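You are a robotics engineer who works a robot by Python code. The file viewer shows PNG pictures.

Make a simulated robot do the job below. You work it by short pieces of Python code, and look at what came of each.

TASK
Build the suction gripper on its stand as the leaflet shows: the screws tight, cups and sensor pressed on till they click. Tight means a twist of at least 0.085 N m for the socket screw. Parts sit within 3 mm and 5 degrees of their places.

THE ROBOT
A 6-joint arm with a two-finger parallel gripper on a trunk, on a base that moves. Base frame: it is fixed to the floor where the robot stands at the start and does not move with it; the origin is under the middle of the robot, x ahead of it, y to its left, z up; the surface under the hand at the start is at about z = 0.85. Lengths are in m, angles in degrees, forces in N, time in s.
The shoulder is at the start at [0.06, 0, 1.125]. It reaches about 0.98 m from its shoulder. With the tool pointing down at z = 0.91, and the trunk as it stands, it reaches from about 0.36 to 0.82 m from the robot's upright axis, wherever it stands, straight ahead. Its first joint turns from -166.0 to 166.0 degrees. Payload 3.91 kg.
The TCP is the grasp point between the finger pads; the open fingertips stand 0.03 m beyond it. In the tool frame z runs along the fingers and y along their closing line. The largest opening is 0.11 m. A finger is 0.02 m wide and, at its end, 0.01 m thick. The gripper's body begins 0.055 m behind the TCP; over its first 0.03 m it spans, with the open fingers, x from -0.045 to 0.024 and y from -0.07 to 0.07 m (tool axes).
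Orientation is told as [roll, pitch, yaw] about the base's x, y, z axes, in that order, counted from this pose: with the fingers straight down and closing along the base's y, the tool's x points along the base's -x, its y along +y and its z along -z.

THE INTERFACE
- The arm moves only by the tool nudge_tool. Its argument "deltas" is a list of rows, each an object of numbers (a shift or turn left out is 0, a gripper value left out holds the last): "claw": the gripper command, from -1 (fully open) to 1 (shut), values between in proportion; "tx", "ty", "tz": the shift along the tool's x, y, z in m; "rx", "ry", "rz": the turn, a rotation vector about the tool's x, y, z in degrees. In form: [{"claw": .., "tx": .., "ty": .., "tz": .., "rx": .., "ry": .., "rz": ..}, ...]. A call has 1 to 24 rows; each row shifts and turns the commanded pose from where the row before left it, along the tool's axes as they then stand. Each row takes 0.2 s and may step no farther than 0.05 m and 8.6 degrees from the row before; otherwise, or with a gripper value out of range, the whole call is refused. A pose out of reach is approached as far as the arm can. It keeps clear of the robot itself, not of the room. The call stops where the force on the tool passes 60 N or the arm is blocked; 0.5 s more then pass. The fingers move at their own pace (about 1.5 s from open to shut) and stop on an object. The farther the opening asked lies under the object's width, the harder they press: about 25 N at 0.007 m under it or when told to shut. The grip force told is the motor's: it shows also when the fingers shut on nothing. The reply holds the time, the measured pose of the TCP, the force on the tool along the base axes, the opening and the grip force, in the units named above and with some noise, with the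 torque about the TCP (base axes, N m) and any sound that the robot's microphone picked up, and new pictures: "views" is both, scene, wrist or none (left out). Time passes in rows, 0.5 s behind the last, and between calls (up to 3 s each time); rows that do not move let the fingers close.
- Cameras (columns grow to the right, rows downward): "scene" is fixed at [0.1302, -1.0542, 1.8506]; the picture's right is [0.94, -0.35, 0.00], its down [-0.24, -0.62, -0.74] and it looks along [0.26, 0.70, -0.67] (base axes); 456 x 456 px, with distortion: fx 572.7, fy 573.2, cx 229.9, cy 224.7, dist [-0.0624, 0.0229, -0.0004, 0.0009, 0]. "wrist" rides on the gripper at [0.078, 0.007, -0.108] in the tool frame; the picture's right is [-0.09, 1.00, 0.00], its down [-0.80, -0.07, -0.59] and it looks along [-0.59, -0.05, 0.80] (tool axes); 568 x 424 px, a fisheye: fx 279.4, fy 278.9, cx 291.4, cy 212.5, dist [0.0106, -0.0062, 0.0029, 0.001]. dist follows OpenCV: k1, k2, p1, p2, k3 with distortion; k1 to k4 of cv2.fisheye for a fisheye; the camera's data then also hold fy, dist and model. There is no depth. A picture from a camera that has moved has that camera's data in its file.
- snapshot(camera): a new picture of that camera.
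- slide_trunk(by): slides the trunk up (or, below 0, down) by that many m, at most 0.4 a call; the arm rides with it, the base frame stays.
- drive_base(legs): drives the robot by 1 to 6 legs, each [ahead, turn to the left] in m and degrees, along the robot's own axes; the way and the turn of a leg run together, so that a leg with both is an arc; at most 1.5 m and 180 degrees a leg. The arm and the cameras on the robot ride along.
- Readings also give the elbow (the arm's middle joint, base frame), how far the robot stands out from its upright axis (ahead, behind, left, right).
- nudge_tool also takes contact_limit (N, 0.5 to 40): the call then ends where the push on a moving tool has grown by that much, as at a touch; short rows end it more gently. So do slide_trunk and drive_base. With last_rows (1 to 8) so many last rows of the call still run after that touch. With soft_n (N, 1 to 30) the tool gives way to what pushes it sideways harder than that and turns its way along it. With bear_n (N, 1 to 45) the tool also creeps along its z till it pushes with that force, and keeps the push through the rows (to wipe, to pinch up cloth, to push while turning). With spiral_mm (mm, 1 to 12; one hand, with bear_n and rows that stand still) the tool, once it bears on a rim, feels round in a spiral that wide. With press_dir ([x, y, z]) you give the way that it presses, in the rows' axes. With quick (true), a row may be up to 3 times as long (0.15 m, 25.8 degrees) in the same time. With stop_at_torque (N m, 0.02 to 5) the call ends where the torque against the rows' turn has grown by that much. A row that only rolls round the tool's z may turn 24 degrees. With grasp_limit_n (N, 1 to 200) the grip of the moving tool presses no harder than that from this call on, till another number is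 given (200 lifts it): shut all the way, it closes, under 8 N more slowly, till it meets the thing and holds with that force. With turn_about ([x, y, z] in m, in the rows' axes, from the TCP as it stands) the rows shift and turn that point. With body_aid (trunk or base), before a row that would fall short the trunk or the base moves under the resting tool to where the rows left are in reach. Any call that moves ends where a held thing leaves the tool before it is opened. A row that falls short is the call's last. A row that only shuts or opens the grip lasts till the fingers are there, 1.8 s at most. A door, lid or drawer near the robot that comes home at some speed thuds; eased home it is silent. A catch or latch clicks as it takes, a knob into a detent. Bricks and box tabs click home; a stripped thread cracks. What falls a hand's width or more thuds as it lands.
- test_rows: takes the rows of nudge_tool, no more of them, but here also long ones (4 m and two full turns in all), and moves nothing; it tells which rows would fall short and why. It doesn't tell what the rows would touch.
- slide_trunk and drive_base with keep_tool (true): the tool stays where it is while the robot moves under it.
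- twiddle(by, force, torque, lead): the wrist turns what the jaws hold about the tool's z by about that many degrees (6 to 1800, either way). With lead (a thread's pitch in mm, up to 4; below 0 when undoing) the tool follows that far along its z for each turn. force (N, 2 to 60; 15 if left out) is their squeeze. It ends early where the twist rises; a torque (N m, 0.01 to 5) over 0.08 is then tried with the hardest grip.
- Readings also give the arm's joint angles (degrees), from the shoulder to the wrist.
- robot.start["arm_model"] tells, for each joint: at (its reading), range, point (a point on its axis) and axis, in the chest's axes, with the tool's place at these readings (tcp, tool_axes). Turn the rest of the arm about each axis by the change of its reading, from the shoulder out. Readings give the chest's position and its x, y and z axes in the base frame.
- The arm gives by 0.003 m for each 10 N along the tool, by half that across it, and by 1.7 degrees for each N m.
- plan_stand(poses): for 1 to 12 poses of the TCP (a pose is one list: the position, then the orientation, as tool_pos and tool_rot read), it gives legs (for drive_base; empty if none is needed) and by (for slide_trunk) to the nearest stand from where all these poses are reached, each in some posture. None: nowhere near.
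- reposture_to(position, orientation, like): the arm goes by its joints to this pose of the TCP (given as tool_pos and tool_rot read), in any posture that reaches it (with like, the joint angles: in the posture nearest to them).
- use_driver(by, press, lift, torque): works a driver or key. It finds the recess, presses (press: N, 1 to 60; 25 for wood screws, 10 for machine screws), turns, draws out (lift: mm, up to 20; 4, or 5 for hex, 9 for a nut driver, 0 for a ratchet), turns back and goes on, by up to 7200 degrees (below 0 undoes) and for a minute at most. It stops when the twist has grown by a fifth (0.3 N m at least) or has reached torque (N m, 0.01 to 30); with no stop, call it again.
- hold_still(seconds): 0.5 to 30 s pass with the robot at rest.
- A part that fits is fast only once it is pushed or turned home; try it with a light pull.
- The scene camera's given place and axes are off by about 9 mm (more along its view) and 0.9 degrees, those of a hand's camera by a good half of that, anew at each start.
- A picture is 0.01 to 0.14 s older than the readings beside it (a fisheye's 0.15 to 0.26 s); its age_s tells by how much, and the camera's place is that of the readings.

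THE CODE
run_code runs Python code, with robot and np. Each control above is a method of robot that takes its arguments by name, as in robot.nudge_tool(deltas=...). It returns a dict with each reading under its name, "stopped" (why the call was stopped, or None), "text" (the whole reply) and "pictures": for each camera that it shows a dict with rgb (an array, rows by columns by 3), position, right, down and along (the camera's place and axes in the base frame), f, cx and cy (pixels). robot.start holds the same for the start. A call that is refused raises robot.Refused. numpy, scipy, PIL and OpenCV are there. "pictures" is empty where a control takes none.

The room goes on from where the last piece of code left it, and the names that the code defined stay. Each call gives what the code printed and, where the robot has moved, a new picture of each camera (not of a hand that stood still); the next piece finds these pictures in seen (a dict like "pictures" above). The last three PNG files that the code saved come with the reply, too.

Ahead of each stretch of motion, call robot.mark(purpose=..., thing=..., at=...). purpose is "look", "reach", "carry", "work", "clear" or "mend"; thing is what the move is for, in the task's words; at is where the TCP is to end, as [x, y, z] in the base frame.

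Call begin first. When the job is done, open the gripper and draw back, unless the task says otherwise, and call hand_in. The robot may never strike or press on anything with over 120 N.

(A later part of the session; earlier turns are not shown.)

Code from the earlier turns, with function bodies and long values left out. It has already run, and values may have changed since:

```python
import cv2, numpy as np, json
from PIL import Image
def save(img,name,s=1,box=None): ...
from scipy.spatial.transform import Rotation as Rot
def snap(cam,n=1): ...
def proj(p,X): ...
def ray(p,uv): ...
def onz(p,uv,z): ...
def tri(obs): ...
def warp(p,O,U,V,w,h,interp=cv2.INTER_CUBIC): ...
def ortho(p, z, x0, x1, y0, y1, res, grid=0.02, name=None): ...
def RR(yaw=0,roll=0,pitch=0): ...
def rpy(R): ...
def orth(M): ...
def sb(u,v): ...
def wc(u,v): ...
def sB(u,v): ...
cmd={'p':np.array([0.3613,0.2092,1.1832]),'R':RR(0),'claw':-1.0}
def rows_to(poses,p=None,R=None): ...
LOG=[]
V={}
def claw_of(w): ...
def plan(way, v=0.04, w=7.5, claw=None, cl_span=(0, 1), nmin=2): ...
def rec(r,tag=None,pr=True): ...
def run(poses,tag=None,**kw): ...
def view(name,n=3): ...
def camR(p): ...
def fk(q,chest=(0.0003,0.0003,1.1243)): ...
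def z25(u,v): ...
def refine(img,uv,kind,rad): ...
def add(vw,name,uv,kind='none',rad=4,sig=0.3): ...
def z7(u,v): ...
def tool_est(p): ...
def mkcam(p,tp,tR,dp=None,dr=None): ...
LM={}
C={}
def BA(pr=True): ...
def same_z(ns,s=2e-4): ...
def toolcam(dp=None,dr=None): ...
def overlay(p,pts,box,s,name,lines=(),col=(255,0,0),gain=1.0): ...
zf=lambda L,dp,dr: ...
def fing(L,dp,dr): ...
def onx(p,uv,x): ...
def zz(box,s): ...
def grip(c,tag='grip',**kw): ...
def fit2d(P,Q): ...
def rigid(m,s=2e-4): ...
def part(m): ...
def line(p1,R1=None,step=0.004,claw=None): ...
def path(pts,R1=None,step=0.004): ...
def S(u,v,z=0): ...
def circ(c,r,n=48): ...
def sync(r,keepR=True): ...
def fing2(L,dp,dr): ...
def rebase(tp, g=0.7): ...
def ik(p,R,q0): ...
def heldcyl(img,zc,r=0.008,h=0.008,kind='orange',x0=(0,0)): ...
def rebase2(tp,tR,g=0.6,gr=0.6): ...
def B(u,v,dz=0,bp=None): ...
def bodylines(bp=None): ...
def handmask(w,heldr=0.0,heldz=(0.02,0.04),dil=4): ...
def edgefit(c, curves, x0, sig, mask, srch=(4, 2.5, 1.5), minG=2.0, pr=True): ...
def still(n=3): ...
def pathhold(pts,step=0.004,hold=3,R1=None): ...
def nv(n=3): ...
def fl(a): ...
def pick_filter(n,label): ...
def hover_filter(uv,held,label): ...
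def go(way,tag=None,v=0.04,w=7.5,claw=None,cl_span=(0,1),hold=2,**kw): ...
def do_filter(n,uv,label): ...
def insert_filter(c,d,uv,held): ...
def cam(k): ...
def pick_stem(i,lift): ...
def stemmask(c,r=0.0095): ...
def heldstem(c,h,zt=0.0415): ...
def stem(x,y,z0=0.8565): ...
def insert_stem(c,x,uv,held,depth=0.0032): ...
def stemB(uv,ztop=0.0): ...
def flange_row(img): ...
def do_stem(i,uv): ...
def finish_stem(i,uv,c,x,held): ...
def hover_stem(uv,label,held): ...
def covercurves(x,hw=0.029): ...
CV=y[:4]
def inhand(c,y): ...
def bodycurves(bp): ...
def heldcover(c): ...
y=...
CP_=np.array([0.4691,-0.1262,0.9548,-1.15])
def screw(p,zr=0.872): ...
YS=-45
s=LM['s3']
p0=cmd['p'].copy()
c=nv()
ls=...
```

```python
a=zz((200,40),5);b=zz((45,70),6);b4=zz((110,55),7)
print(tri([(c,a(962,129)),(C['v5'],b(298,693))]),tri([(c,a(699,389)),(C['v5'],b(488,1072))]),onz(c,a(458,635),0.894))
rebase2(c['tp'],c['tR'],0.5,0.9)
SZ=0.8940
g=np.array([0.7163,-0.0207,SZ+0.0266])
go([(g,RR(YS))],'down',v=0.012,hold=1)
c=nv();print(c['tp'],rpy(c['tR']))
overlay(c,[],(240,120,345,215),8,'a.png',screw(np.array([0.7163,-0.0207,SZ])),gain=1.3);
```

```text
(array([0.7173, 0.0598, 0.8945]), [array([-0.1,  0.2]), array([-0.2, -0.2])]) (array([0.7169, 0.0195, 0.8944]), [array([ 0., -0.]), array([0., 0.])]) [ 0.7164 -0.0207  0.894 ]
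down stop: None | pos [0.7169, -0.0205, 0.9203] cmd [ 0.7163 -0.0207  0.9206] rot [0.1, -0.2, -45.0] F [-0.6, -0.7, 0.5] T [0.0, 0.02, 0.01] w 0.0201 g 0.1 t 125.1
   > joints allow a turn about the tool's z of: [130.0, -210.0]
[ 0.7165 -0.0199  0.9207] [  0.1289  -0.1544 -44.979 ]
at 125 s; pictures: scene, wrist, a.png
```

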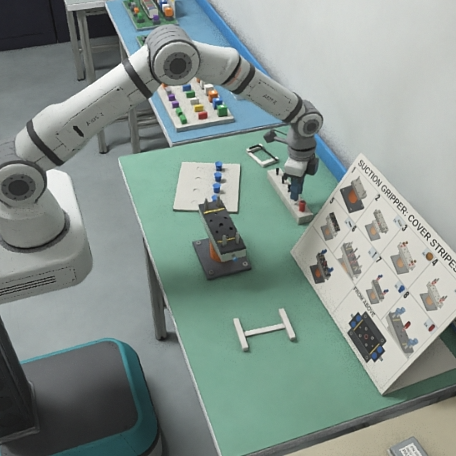

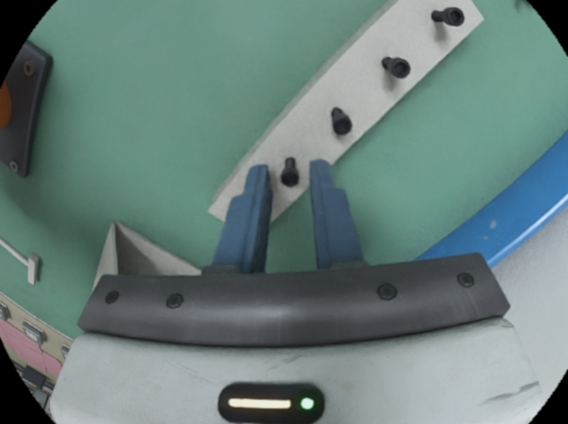

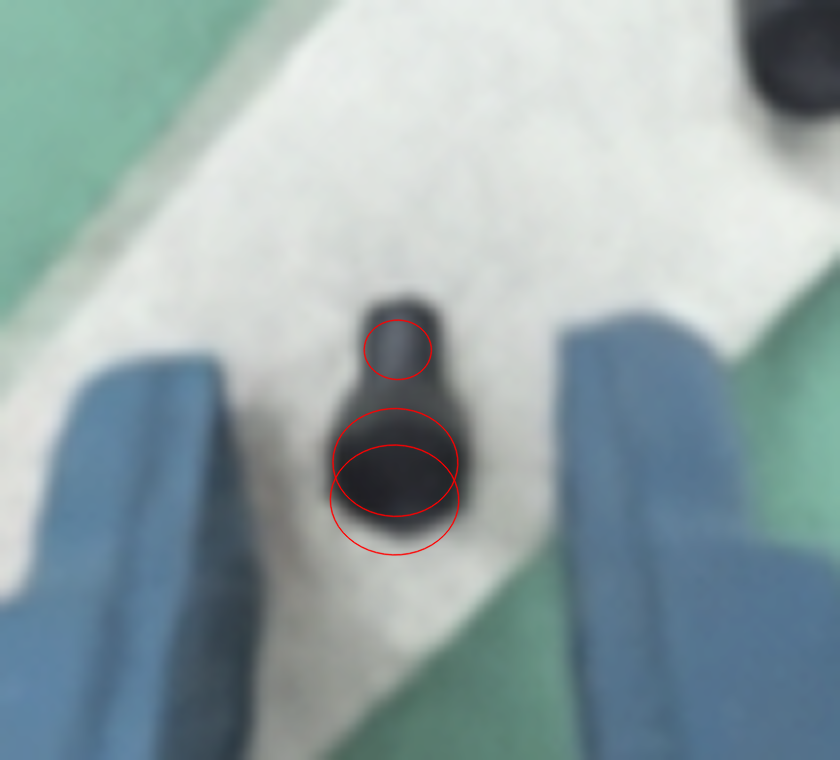

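```python
grip(1);c=nv();print(c['tp'],rpy(c['tR']));cg=c
overlay(c,[],(240,40,440,215),6,'a.png',screw(np.array([0.7163,-0.0207,SZ]))+screw(LM['s2'])+screw(LM['s1']),gain=1.5);
```

```text
grip stop: None | pos [0.7161, -0.0207, 0.9197] cmd [ 0.7163 -0.0207  0.9206] rot [0.1, -0.2, -45.0] F [0.1, 0.4, -0.5] T [0.02, 0.01, 0.02] w 0.009 g 25.3 t 125.9
   > mean force: [0.33, -0.11, -0.09]
   > joints allow a turn about the tool's z of: [130.0, -210.0]
[ 0.7162 -0.0207  0.9207] [  0.0667  -0.1673 -45.0125]
at 126 s; pictures: scene, wrist, a.png
```

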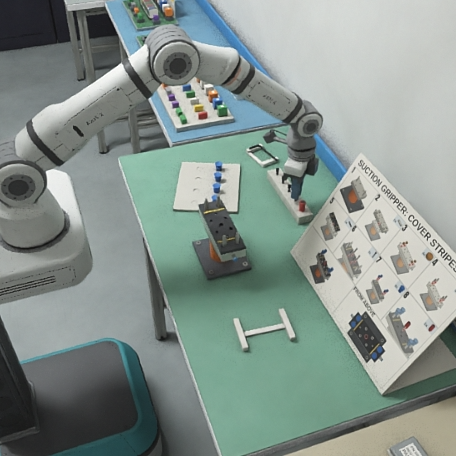

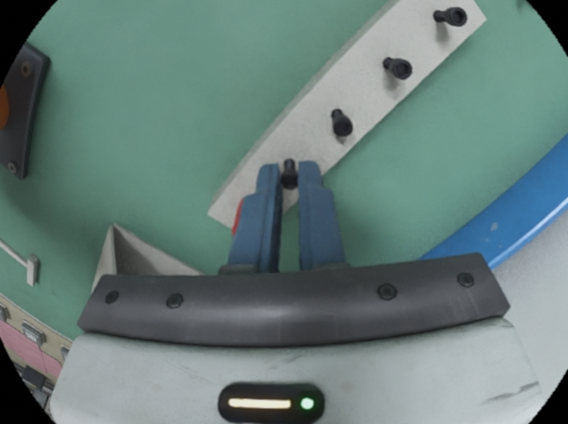

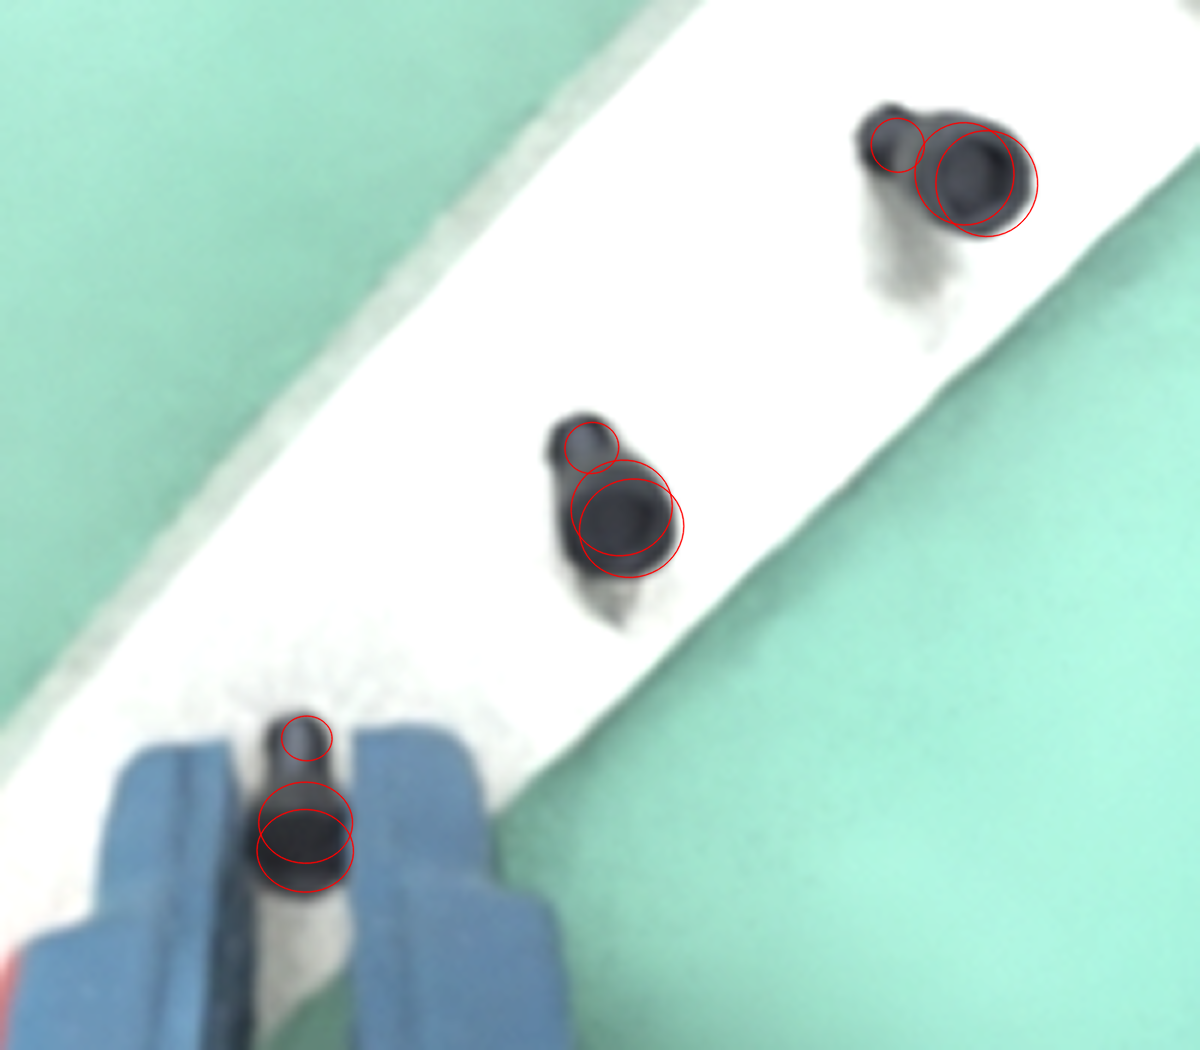

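```python
robot.mark(purpose='carry',thing='screw 1 into its hole in the cover',at=fl(B(.017,.02,0.064,CP_)))
p0=cmd['p'].copy()
go([(p0+[0,0,0.012],RR(YS)),(p0+[0,0,0.035],RR(YS)),((0.69,-0.03,1.0),RR(YS)),((0.62,-0.06,1.03),RR(YS))],'lift',v=0.025,hold=0)
c=nv();print(c['tp'],rpy(c['tR']))
def heldscrew(c,hx,hz,L=0.035,tx=None,hy=-0.0003,ty=None):
    tx=hx if tx is None else tx;ty=hy if ty is None else ty
    return [c['tp']+l@c['tR'].T for l in [circ((hx,hy,hz),0.00425),circ((hx,hy,hz+.005),0.00425),circ((tx,ty,hz+.005+L),0.0025)]]
a1=overlay(c,[],(265,125,315,200),12,None,heldscrew(c,0,0.0264));a2=overlay(c,[],(265,125,315,200),12,None,[],gain=1.5);Image.fromarray(np.hstack([a1,a2])).save('a.png')
save(snap('scene')['rgb'],'c.png',10,(230,130,320,220))
```

```text
lift stop: None | pos [0.6198, -0.0592, 1.0301] cmd [ 0.62 -0.06  1.03] rot [0.1, -0.2, -45.0] F [0.0, 0.6, -0.3] T [0.0, 0.0, 0.01] w 0.009 g 24.8 t 128.1
   > joints allow a turn about the tool's z of: [130.0, -210.0]
[ 0.6197 -0.0587  1.0305] [  0.0924  -0.162  -45.004 ]
at 128 s; pictures: scene, wrist, a.png, c.png
```

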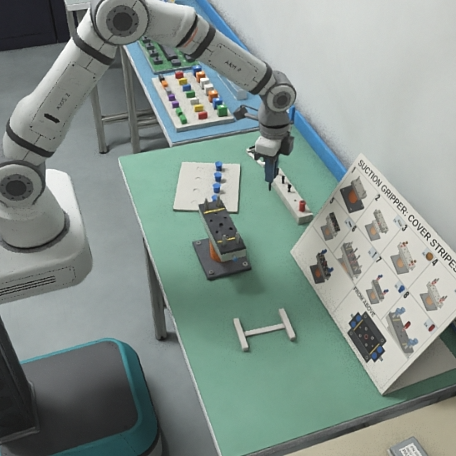

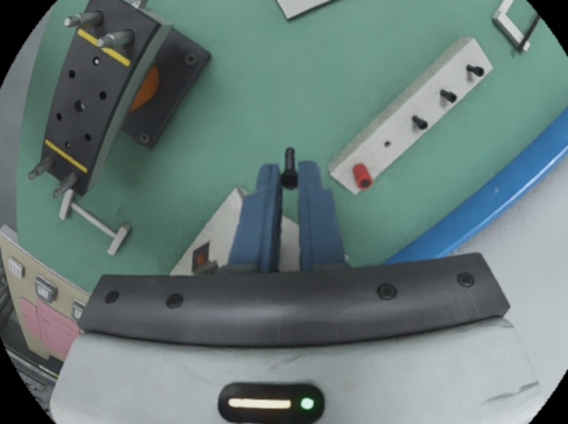

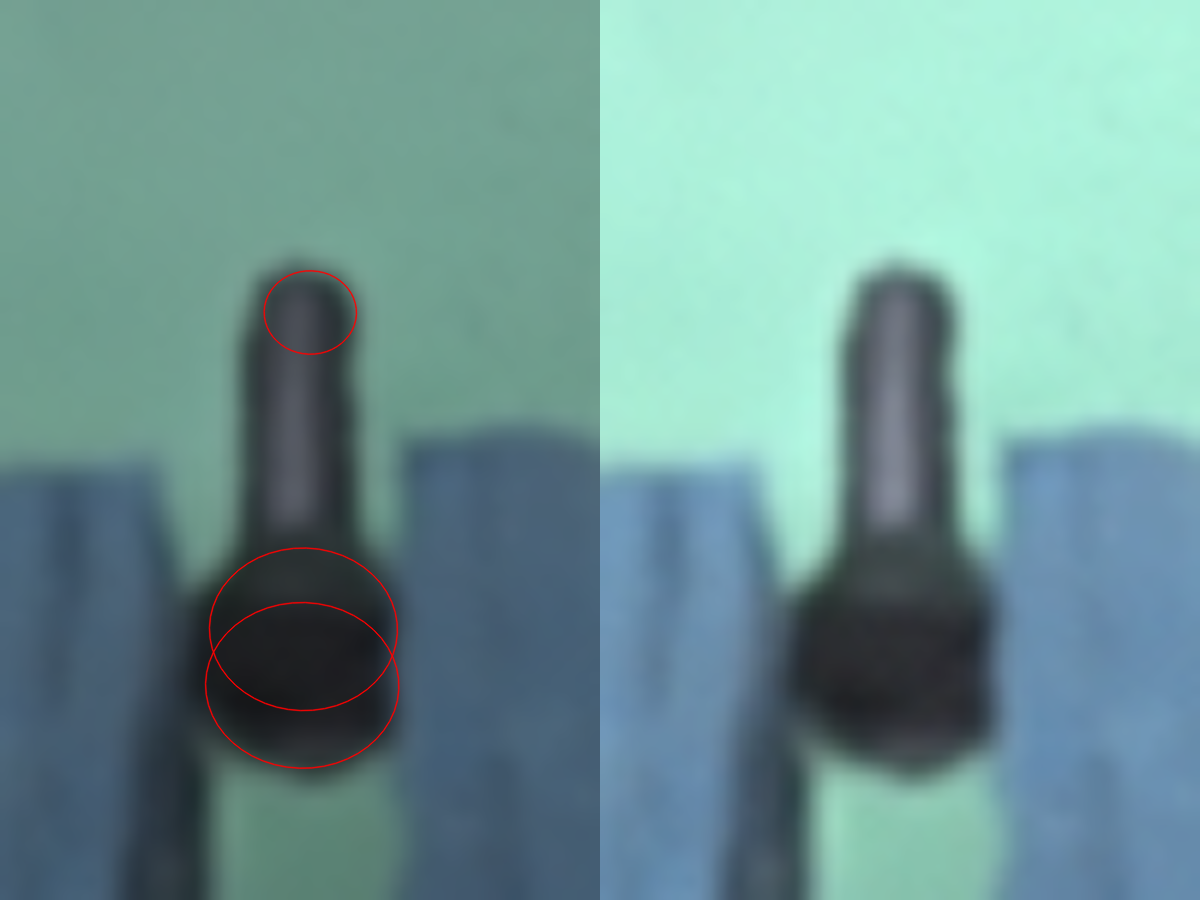

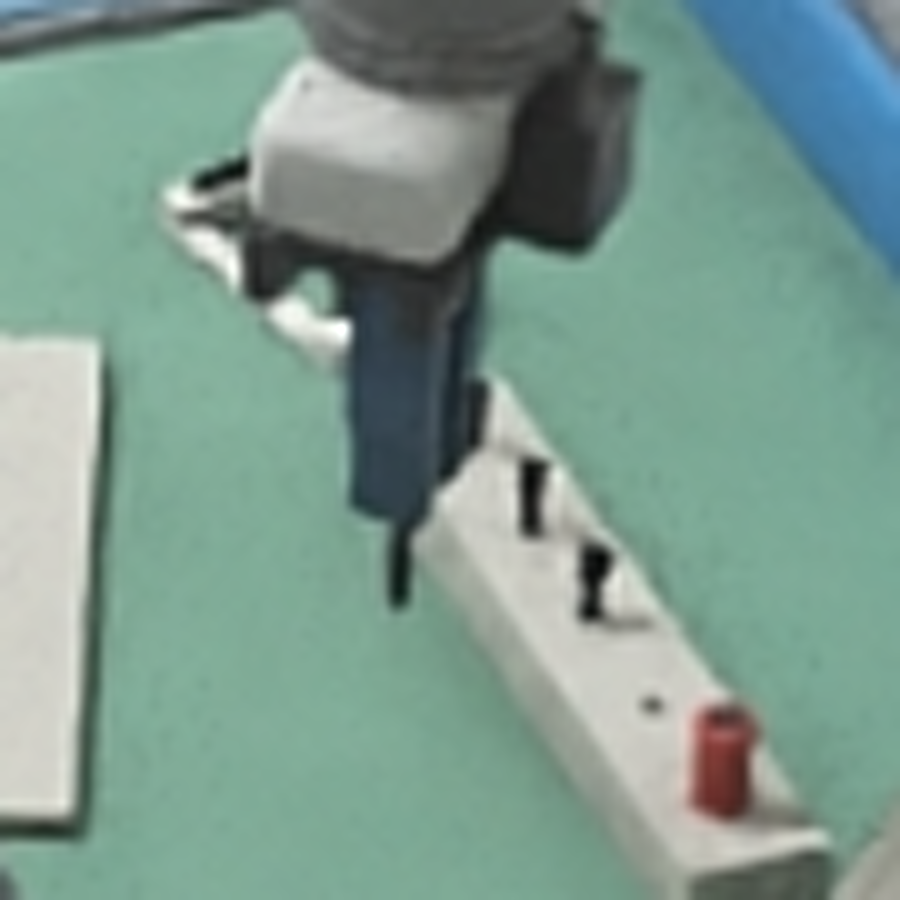

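```python
DONE=[]
def covfit(c,w=0.009,hz=(0.02,0.068),x0=None,pr=True):
    m=handmask(w,0.005,hz,3)|stemmask(c,0.007)
    mm=np.zeros((424,568),np.uint8)
    for uv in DONE:
        P=np.vstack([circ(B(*uv,0,CP_),0.005),circ(B(*uv,0.006,CP_),0.005)]);cv2.fillConvexPoly(mm,cv2.convexHull(np.round(proj(c,P)).astype(np.int32)),1)
    m=m|(cv2.dilate(mm,np.ones((5,5),np.uint8))>0)
    def cur(x):
        l=[circ(B(u,v,0,x),0.0031,20)[:-1] for u in(-.017,.017) for v in(-.02,.02)]+[circ(B(0,v,0,x),0.0032,16)[:-1] for v in(-.04,.04)]+[circ(B(0,0,0,x),0.005,20)[:-1]]
        for v in STR:
            q=np.linspace((-.022,v),(.022,v),12);l.append(B(q[:,0],q[:,1],0.0002,x))
        return l
    return edgefit(c,cur,CP_ if x0 is None else x0,[.002,.002,.0007,0.4],m,minG=1.0,pr=pr),cur
# stripe edges from the picture in which the cover was first gripped
kc=[k for k in V if k!='s' and abs(V[k]['cp'][1]+0.369)<0.0005][0];cc=cam(kc)
def cur2(y):
    l=covercurves(y[:4],0)
    for v in (y[4],y[5],-y[4],-y[5]):
        q=np.linspace((-.022,v),(.022,v),20);l.append(B(q[:,0],q[:,1],0.0002,y[:4]))
    return l
y=edgefit(cc,cur2,np.r_[CV,0.0497,0.0542],[.001,.001,.001,.5,.001,.001],handmask(0.08),srch=(2.5,1.5,1.5),minG=1.0)
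STR=(y[4],y[5],-y[4],-y[5])
held=np.array([0.0001,-0.0007,0.0664]);uv=(.017,.02)
def hover_screw(uv,held):
    tgt=B(*uv,0,CP_)-RR(YS)@held
    go([(tgt+[0.012,0.002,0.013],RR(YS)),(tgt+[0,0,0.0035],RR(YS))],'hover',v=0.03,hold=3)
    c=nv();print(c['tp'],rpy(c['tR']))
    x,cur=covfit(c);d=B(*uv,0,x)-(c['tp']+c['tR']@held);print('d',d)
    overlay(c,[],(180,30,400,240),5,'a.png',cur(x)+[c['tp']+circ(held,0.0025)@c['tR'].T],gain=2.0);
    return c,x,d
c,x,d=hover_screw(uv,held)
```

```text
edgefit n 291 rms px 0.42539438762562437 x [  0.4788  -0.3676   0.8702 -95.4335   0.0497   0.054 ] d [-0.      0.0001 -0.      0.0191  0.     -0.0002]
hover stop: None | pos [0.486, -0.1049, 1.0234] cmd [ 0.4871 -0.1061  1.0247] rot [0.1, -0.2, -45.0] F [0.0, -0.4, 0.4] T [0.0, 0.0, 0.0] w 0.009 g 24.9 t 130.2
   > mean force: [-0.42, -0.11, 0.33]
   > joints allow a turn about the tool's z of: [140.0, -200.0]
[ 0.4861 -0.1046  1.0244] [  0.0864  -0.1637 -44.9774]
edgefit n 108 rms px 0.39824226508753 x [ 0.4689 -0.1258  0.9554 -1.0325] d [-0.0002  0.0004  0.0006  0.1175]
d [ 0.0005 -0.001  -0.0025]
at 130 s; pictures: scene, wrist, a.png
```

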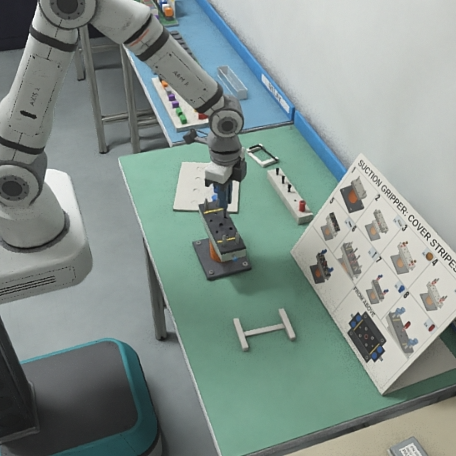

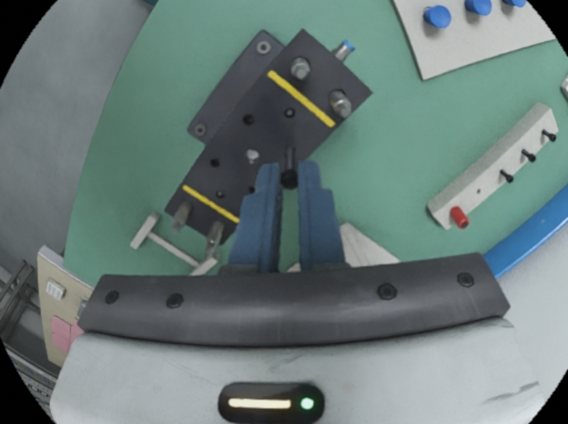

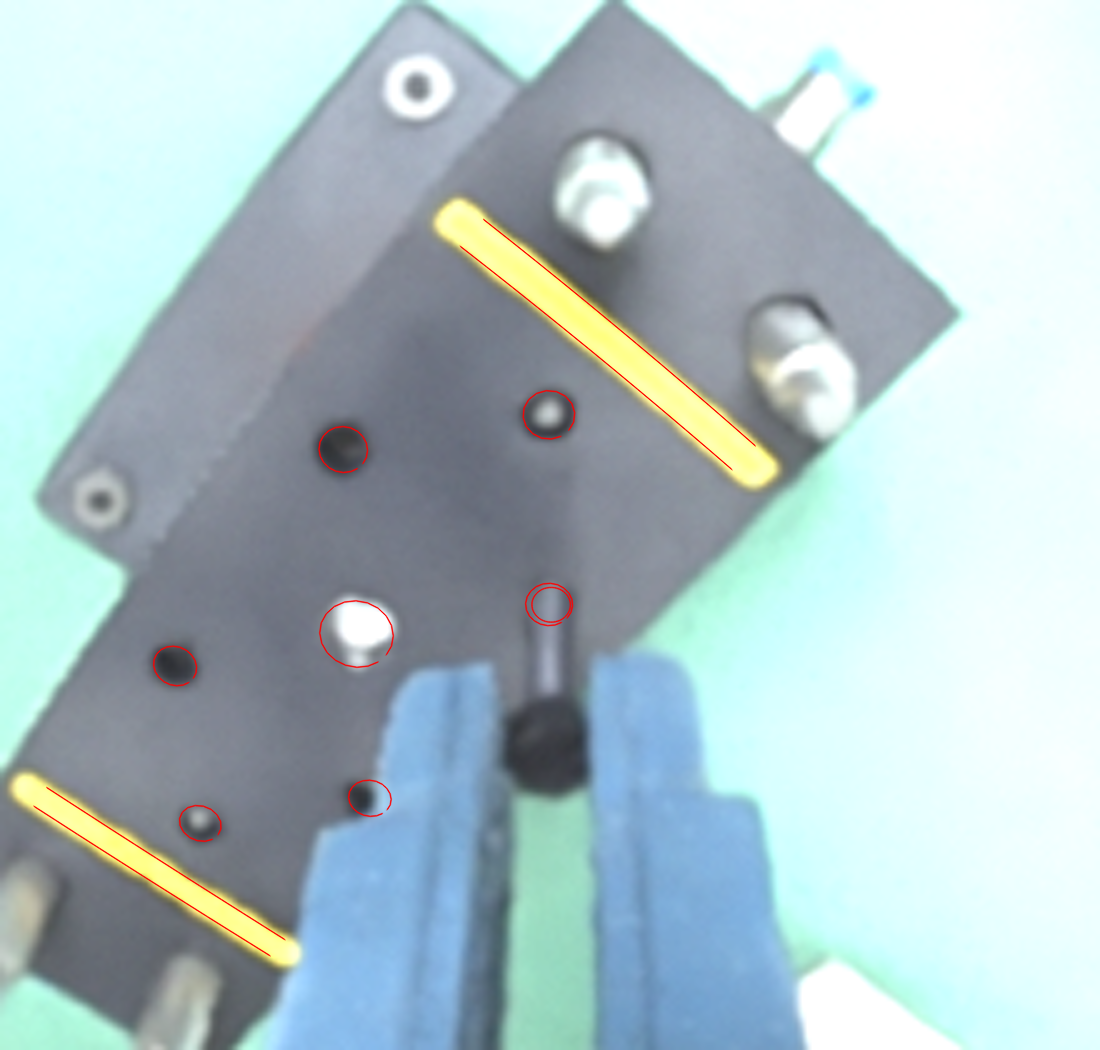

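```python
def lower_screw(c,d,held,lim=2.5):
    et=c['tp']-cmd['p'];p0=cmd['p'].copy();q=p0+np.r_[d[:2]+0.3*et[:2],0]
    zt=0.9548-0.030+held[2]
    a=path([q+[0,0,d[2]+0.0015]],None,0.001);a=a+[a[-1]]
    sv=dict(cmd);cmd['p']=a[-1][0];b=path([np.array([q[0],q[1],p0[2]+d[2]-0.003])],None,0.0015);cmd['p']=b[-1][0];b+=path([np.array([q[0],q[1],zt-0.002])],None,0.003);cmd.update(sv)
    R=cmd['R'];r=run(a+b,'lower',contact_limit=lim)
    if r['stopped']: cmd['p']=np.array([q[0],q[1],sync(r)[2]]);cmd['R']=R
    c=nv();print(c['tp'],'tip depth',0.9548-(c['tp'][2]-held[2]))
    x,cur=covfit(c)
    overlay(c,[],(220,90,380,230),6,'a.png',cur(x),gain=2.0)
    return c,x
c,x=lower_screw(c,d,held);print(B(*uv,0,x)-(c['tp']+c['tR']@held))
```

```text
lower stop: stopped in row 16: the force on the tool changed by as much as was asked; the commanded pose now lies on the row's line, as far along as the tool got | pos [0.4865, -0.1064, 0.9902] cmd [ 0.4873 -0.1067  0.9892] rot [-0.1, -0.2, -44.9] F [-0.9, -3.4, 0.8] T [-0.11, 0.09, -0.04] w 0.0089 g 25.5 t 134.2
   > joints allow a turn about the tool's z of: [140.0, -200.0]
   > stopped in row 16: the force on the tool changed by as much as was asked; the commanded pose now lies on the row's line, as far along as the tool got
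[ 0.4862 -0.1061  0.9901] tip depth 0.03109286043540549
edgefit n 106 rms px 0.4138887254335882 x [ 0.4687 -0.1256  0.9552 -1.0482] d [-0.0004  0.0006  0.0004  0.1018]
[0.0003 0.0008 0.0314]
at 134 s; pictures: scene, wrist, a.png
```

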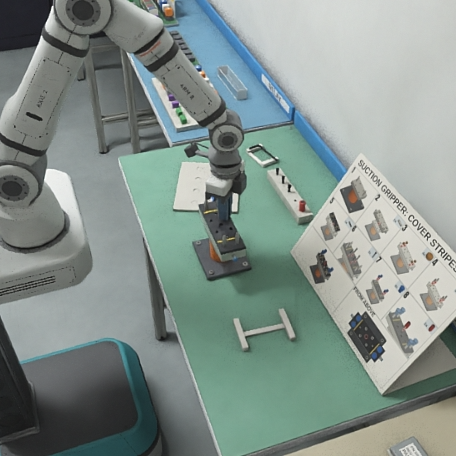

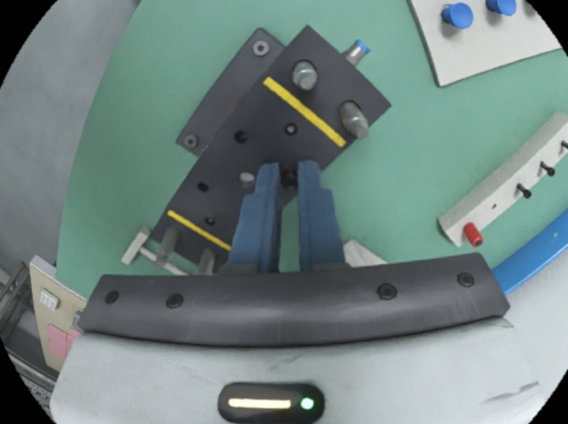

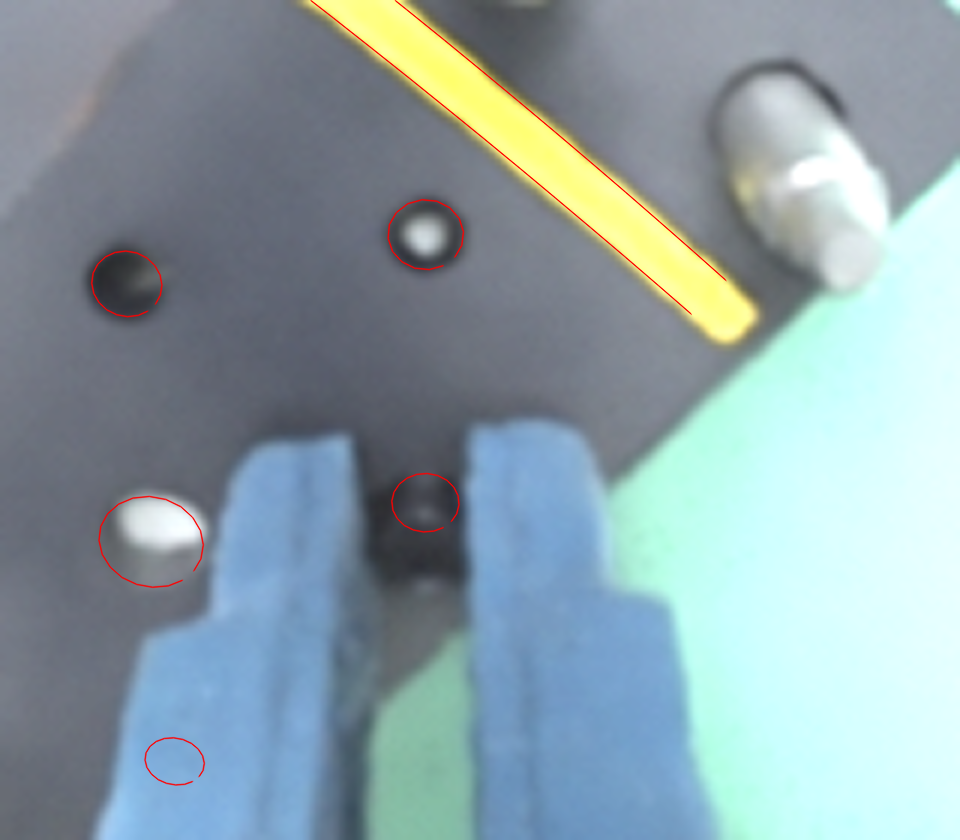

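```python
r=run(pathhold([cmd['p']+[-0.0002,-0.0007,-0.0003]],0.001,3),'ease')
robot.mark(purpose='work',thing='screw 1: turn it in',at=fl(cmd['p']+[0,0,-0.004]))
r=rec(robot.twiddle(by=720,lead=0.8,force=15),'twiddle');print(r['text'])
c=nv();print(c['tp'],rpy(c['tR']))
overlay(c,[],(220,90,380,230),6,'a.png',[],gain=2.0);
save(snap('scene')['rgb'],'c.png',10,(180,170,280,270))
```

```text
ease stop: None | pos [0.4865, -0.1064, 0.9902] cmd [ 0.4871 -0.1074  0.9904] rot [-0.1, -0.1, -44.9] F [-2.1, -0.1, 1.1] T [-0.02, 0.07, -0.03] w 0.0089 g 25.3 t 135.1
   > mean force: [-2.33, 0.73, 0.72]
   > joints allow a turn about the tool's z of: [140.0, -200.0]
twiddle stop: None | pos [0.4872, -0.1067, 0.9876] cmd [ 0.4871 -0.1074  0.9904] rot [-0.2, -0.3, -45.4] F [0.3, 0.0, 0.7] T [0.0, -0.01, -0.03] w 0.0167 g 0.0 t 178.5
   > mean force: [-0.27, 0.1, -0.1]
   > fingers rolled: 720.0
   > strokes: 6
clock: 178.5
tool_pos: [0.4872, -0.1067, 0.9876]
tool_rot: [-0.2, -0.3, -45.4]
contact_force: [0.3, 0.0, 0.7]
mean force: [-0.27, 0.1, -0.1]
wrist_torque: [0.0, -0.01, -0.03]
gripper_width: 0.0167
grip_force: 0.0
joint angles: [14.0, 24.0, 0.0, 121.2, -0.5, 34.6, 31.8]
elbow: [0.2515, -0.0481, 1.4766]
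trunk travel left (down, up): [-0.55, 0.06]
robot x, y, heading: [-0.003, -0.0006, 0.3]
stands out: [0.543, 0.26, 0.263, 0.263]
chest position: [0.0003, 0.0003, 1.1262]
chest axes: [[1.0, 0.0, -0.0001], [0.0, 1.0, 0.0], [0.0001, 0.0, 1.0]]
fingers rolled: 720.0
strokes: 6
[ 0.4871 -0.1071  0.9883] [ -0.1414  -0.2471 -45.3625]
at 179 s; pictures: scene, wrist, a.png, c.png
```

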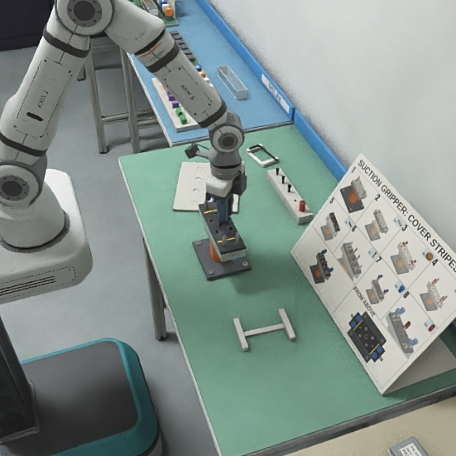

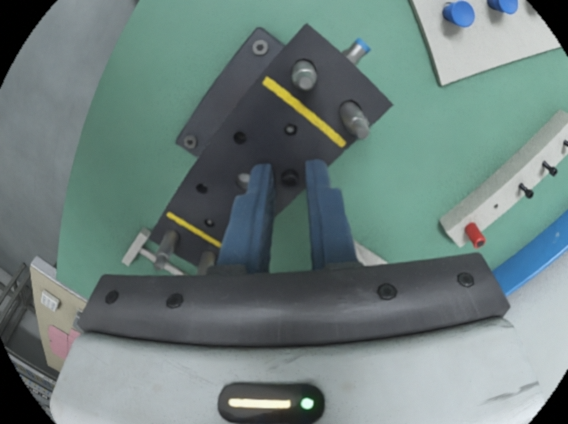

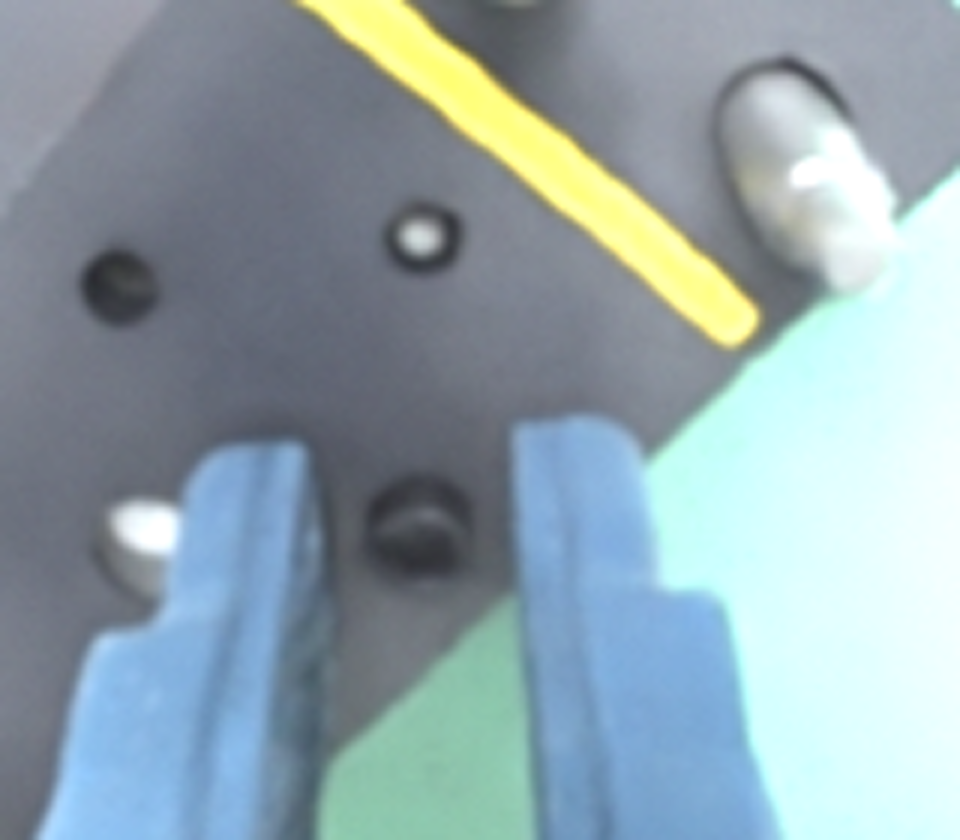

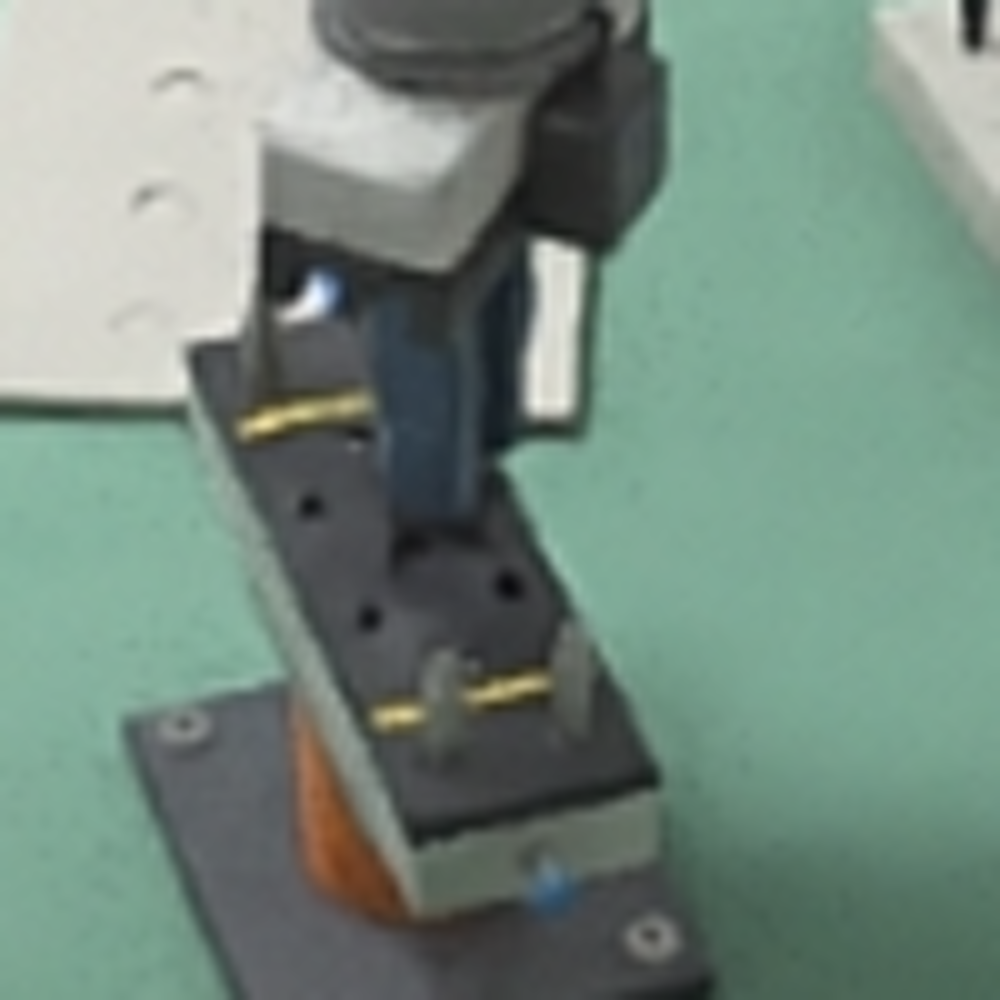

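```python
x,cur=covfit(c,0.0167,(0.02,0.035));h=B(*uv,0,x);print('hole in tool',c['tR'].T@(h-c['tp']))
ims=[]
for gap in (0,0.002,0.004):
    ims.append(overlay(c,[],(270,158,310,198),11,None,[circ(h+[0,0,gap],0.0044),circ(h+[0,0,gap+0.005],0.0044)],gain=3.0))
Image.fromarray(np.hstack(ims)).save('a.png')
p=snap('wrist',12);save(np.clip((p['rgb'].astype(float)-15)*4,0,255).astype(np.uint8),'b.png',16,(270,158,310,198))
```

```text
edgefit n 109 rms px 0.45100456829931 x [ 0.4692 -0.1262  0.9558 -1.075 ] d [ 0.0001 -0.      0.001   0.075 ]
hole in tool [0.0009 0.0001 0.0325]
at 179 s; pictures: a.png, b.png
```

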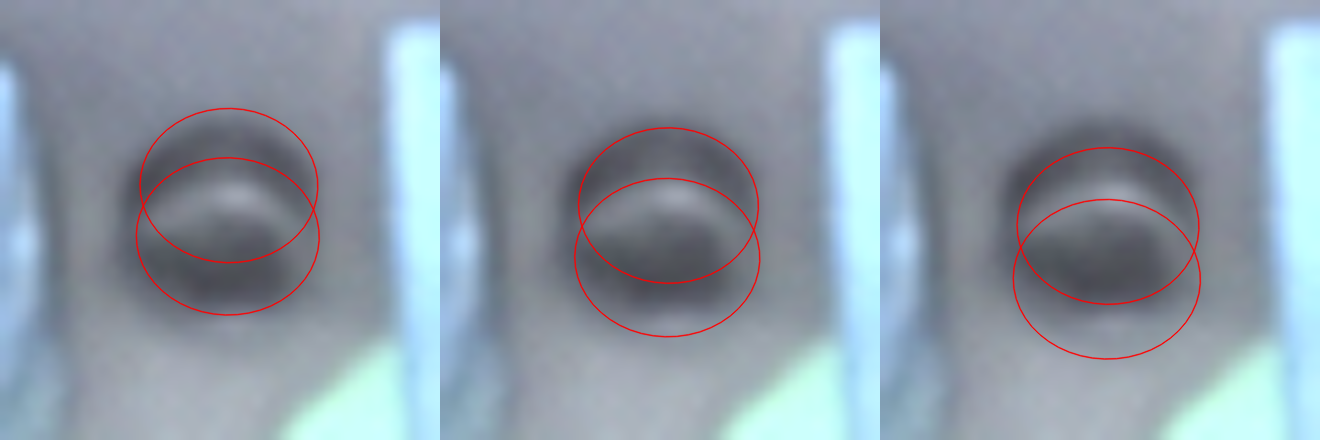

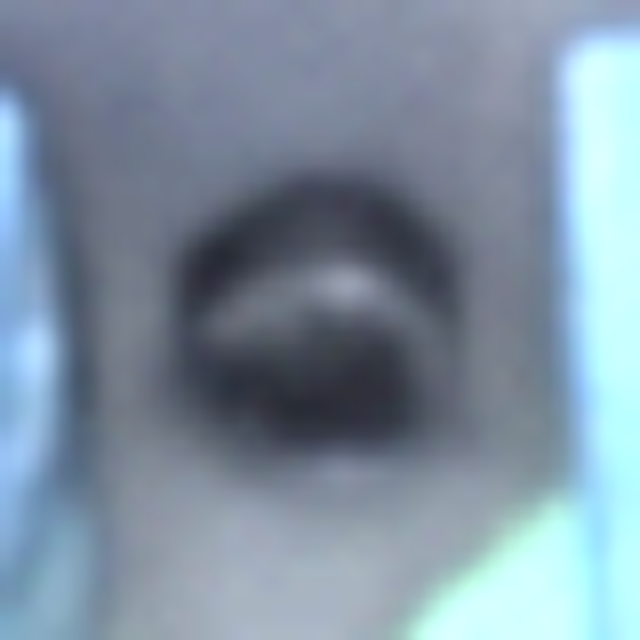

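```python
sync(LOG[-1]['r'],False)
dd=c['tR']@np.array([0.0007,0.0,-0.0006])
r=run(line(cmd['p']+dd,RR(YS),0.002),'centre')
r=rec(robot.twiddle(by=1200,lead=0.8,force=15,torque=0.13),'twiddle')
c=nv();print(c['tp'],rpy(c['tR']))
def headcheck(c,uv):
    x,cur=covfit(c,0.0167,(0.02,0.035));h=B(*uv,0,x);print('hole in tool',c['tR'].T@(h-c['tp']))
    c=dict(c);c['rgb']=np.clip((snap('wrist',8)['rgb'].astype(float)-15)*3.5,0,255).astype(np.uint8)
    ims=[overlay(c,[],(270,158,310,198),11,None,[circ(h+[0,0,gap],0.0044),circ(h+[0,0,gap+0.005],0.0044)]) for gap in (0,0.002)]+[overlay(c,[],(270,158,310,198),11,None,[])]
    Image.fromarray(np.hstack(ims)).save('a.png');return x
x=headcheck(c,uv)
```

```text
centre stop: None | pos [0.4865, -0.1048, 0.9881] cmd [ 0.4867 -0.1065  0.9892] rot [-0.2, -0.2, -45.4] F [-0.7, 0.0, 0.5] T [0.01, 0.0, 0.01] w 0.0167 g 0.0 t 179.2
   > joints allow a turn about the tool's z of: [140.0, -200.0]
twiddle stop: None | pos [0.4864, -0.1072, 0.9862] cmd [ 0.4867 -0.1065  0.9892] rot [-0.2, -0.1, -166.1] F [-0.6, -0.7, 0.3] T [0.0, 0.02, -0.04] w 0.0162 g 0.0 t 246.6
   > mean force: [-0.08, 0.02, 0.12]
   > fingers rolled: 1200.0
   > strokes: 8
[ 0.4863 -0.107   0.9864] [  -0.1815   -0.0807 -166.0871]
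edgefit n 74 rms px 0.43775716677404 x [ 0.4697 -0.1256  0.9559 -1.1497] d [0.0006 0.0006 0.0011 0.0003]
hole in tool [ 0.0011 -0.0007  0.0305]
at 247 s; pictures: scene, wrist, a.png
```

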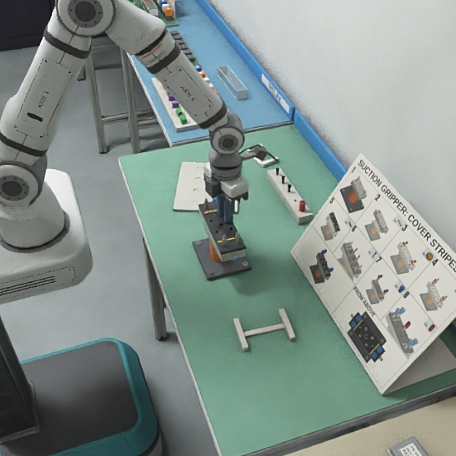

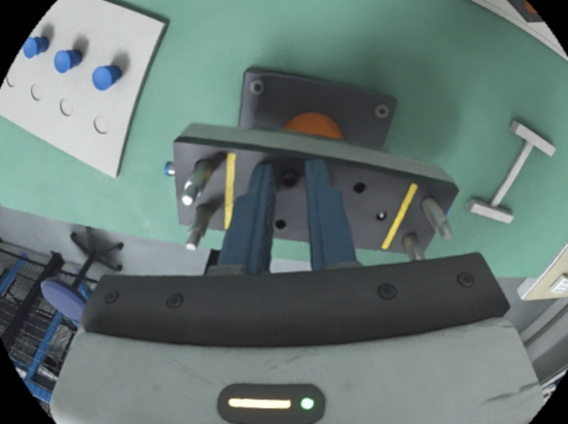

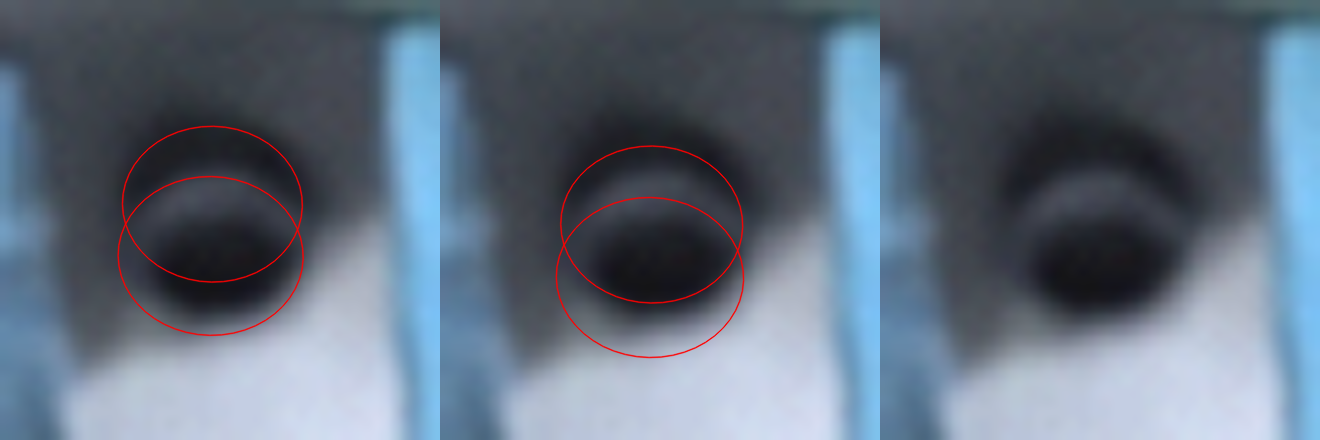

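```python
sync(LOG[-1]['r'],False)
r=run(line(cmd['p']+[0,0,0.0008],None,0.002),'raise')
r=rec(robot.twiddle(by=480,lead=0.8,force=15,torque=0.13),'twiddle')
c=nv();print(c['tp'],rpy(c['tR']));x=headcheck(c,uv)
```

```text
raise stop: None | pos [0.4864, -0.1073, 0.987] cmd [ 0.4863 -0.1069  0.9874] rot [-0.2, -0.1, -166.1] F [-0.2, -0.7, 0.0] T [-0.06, -0.02, 0.0] w 0.0162 g 0.1 t 247.0
   > joints allow a turn about the tool's z of: [20.0, -320.0]
twiddle stop: None | pos [0.4855, -0.1075, 0.9849] cmd [ 0.4863 -0.1069  0.9874] rot [-0.4, 0.0, -106.7] F [-0.8, -0.4, 0.5] T [-0.03, -0.01, 0.0] w 0.0161 g 0.1 t 283.7
   > mean force: [-0.22, -0.14, 0.79]
   > fingers rolled: 480.0
   > strokes: 4
[ 0.4864 -0.1076  0.9857] [  -0.3656    0.0335 -106.6039]
edgefit n 42 rms px 0.45593555945599934 x [ 0.4675 -0.1269  0.9517 -1.1945] d [-0.0016 -0.0007 -0.0031 -0.0445]
hole in tool [-0.0001 -0.0013  0.034 ]
at 284 s; pictures: scene, wrist, a.png
```

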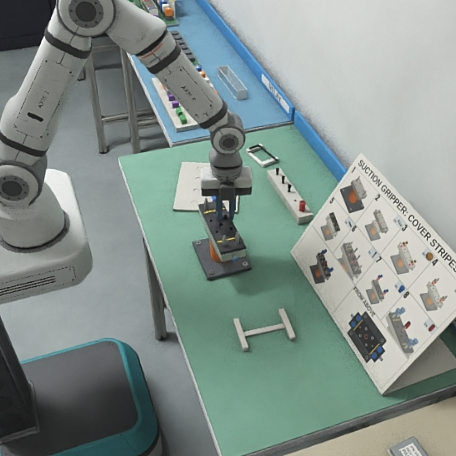

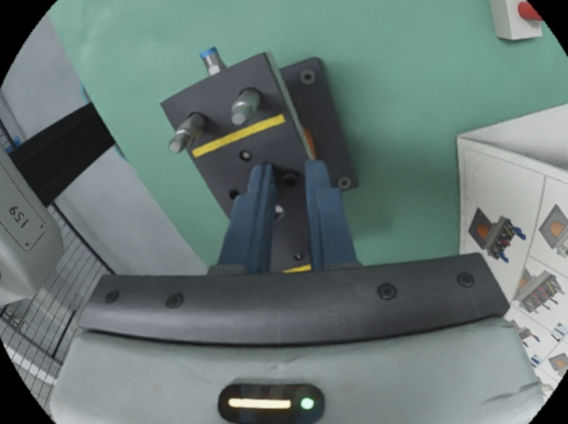

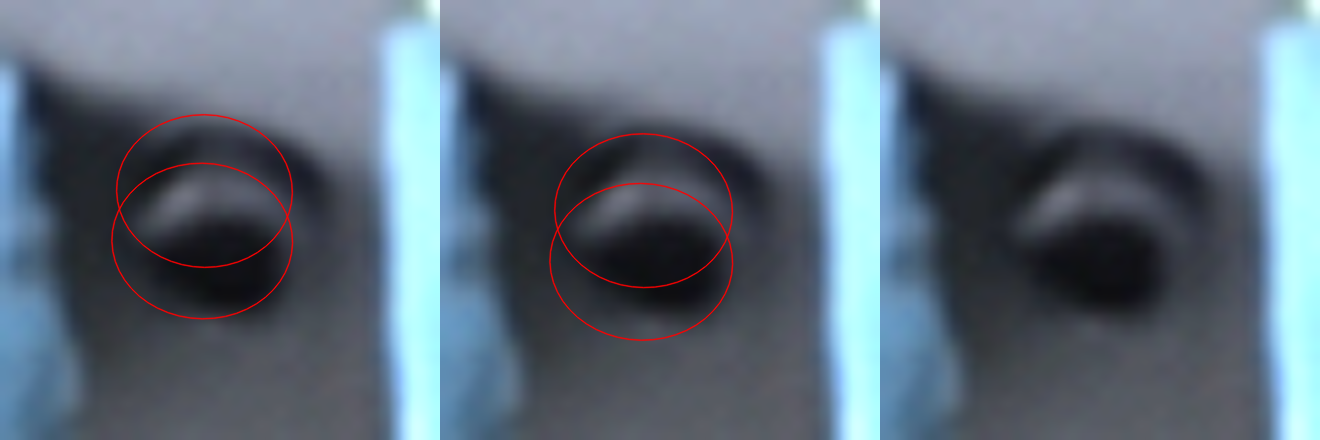

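```python
sync(LOG[-1]['r'],False)
r=run(line(cmd['p']+[0,0,0.0009],RR(-106.6),0.002),'raise')
grip(1)
def turn(deg,step,lim,tag='turn',tail=0):
    n=int(round(abs(deg)/step));R=cmd['R'];p=cmd['p'].copy()
    ps=[(p-np.array([0,0,0.0008*deg*(i+1)/n/360]),R@Rot.from_euler('z',deg*(i+1)/n,degrees=True).as_matrix(),None) for i in range(n)]
    kw={} if lim is None else dict(stop_at_torque=lim)
    r=run(ps+[ps[-1]]*tail,tag,**kw)
    if r['stopped']: sync(r,False)
    return r
r=turn(60,5,0.13);print(r['text'])
```

```text
raise stop: None | pos [0.4859, -0.1081, 0.9864] cmd [ 0.4864 -0.1074  0.9869] rot [0.1, 0.1, -106.7] F [-0.3, 0.1, 0.3] T [0.03, -0.02, -0.01] w 0.0161 g 0.1 t 284.2
   > joints allow a turn about the tool's z of: [80.0, -260.0]
grip stop: None | pos [0.487, -0.1092, 0.985] cmd [ 0.4864 -0.1074  0.9869] rot [0.1, 0.1, -106.7] F [0.1, 0.1, 0.2] T [0.02, 0.01, 0.03] w 0.0088 g 25.3 t 284.8
   > mean force: [-0.16, 0.02, 0.32]
   > joints allow a turn about the tool's z of: [80.0, -260.0]
turn stop: None | pos [0.4859, -0.1073, 0.9841] cmd [ 0.4864 -0.1074  0.9867] rot [-0.1, -0.2, -166.5] F [-0.2, 0.6, 0.4] T [0.0, 0.04, 0.0] w 0.0087 g 24.8 t 288.4
   > joints allow a turn about the tool's z of: [20.0, -320.0]
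clock: 288.4
tool_pos: [0.4859, -0.1073, 0.9841]
tool_rot: [-0.1, -0.2, -166.5]
contact_force: [-0.2, 0.6, 0.4]
wrist_torque: [0.0, 0.04, 0.0]
gripper_width: 0.0087
grip_force: 24.8
joint angles: [14.1, 24.3, 0.0, 121.1, 0.0, 34.8, 152.5]
elbow: [0.2539, -0.049, 1.4733]
joints allow a turn about the tool's z of: [20.0, -320.0]
trunk travel left (down, up): [-0.55, 0.06]
robot x, y, heading: [-0.003, -0.0006, 0.3]
stands out: [0.589, 0.26, 0.263, 0.263]
chest position: [0.0003, 0.0004, 1.1263]
chest axes: [[1.0, 0.0, -0.0001], [0.0, 1.0, 0.0], [0.0001, 0.0, 1.0]]
at 288 s; pictures: scene, wrist
```

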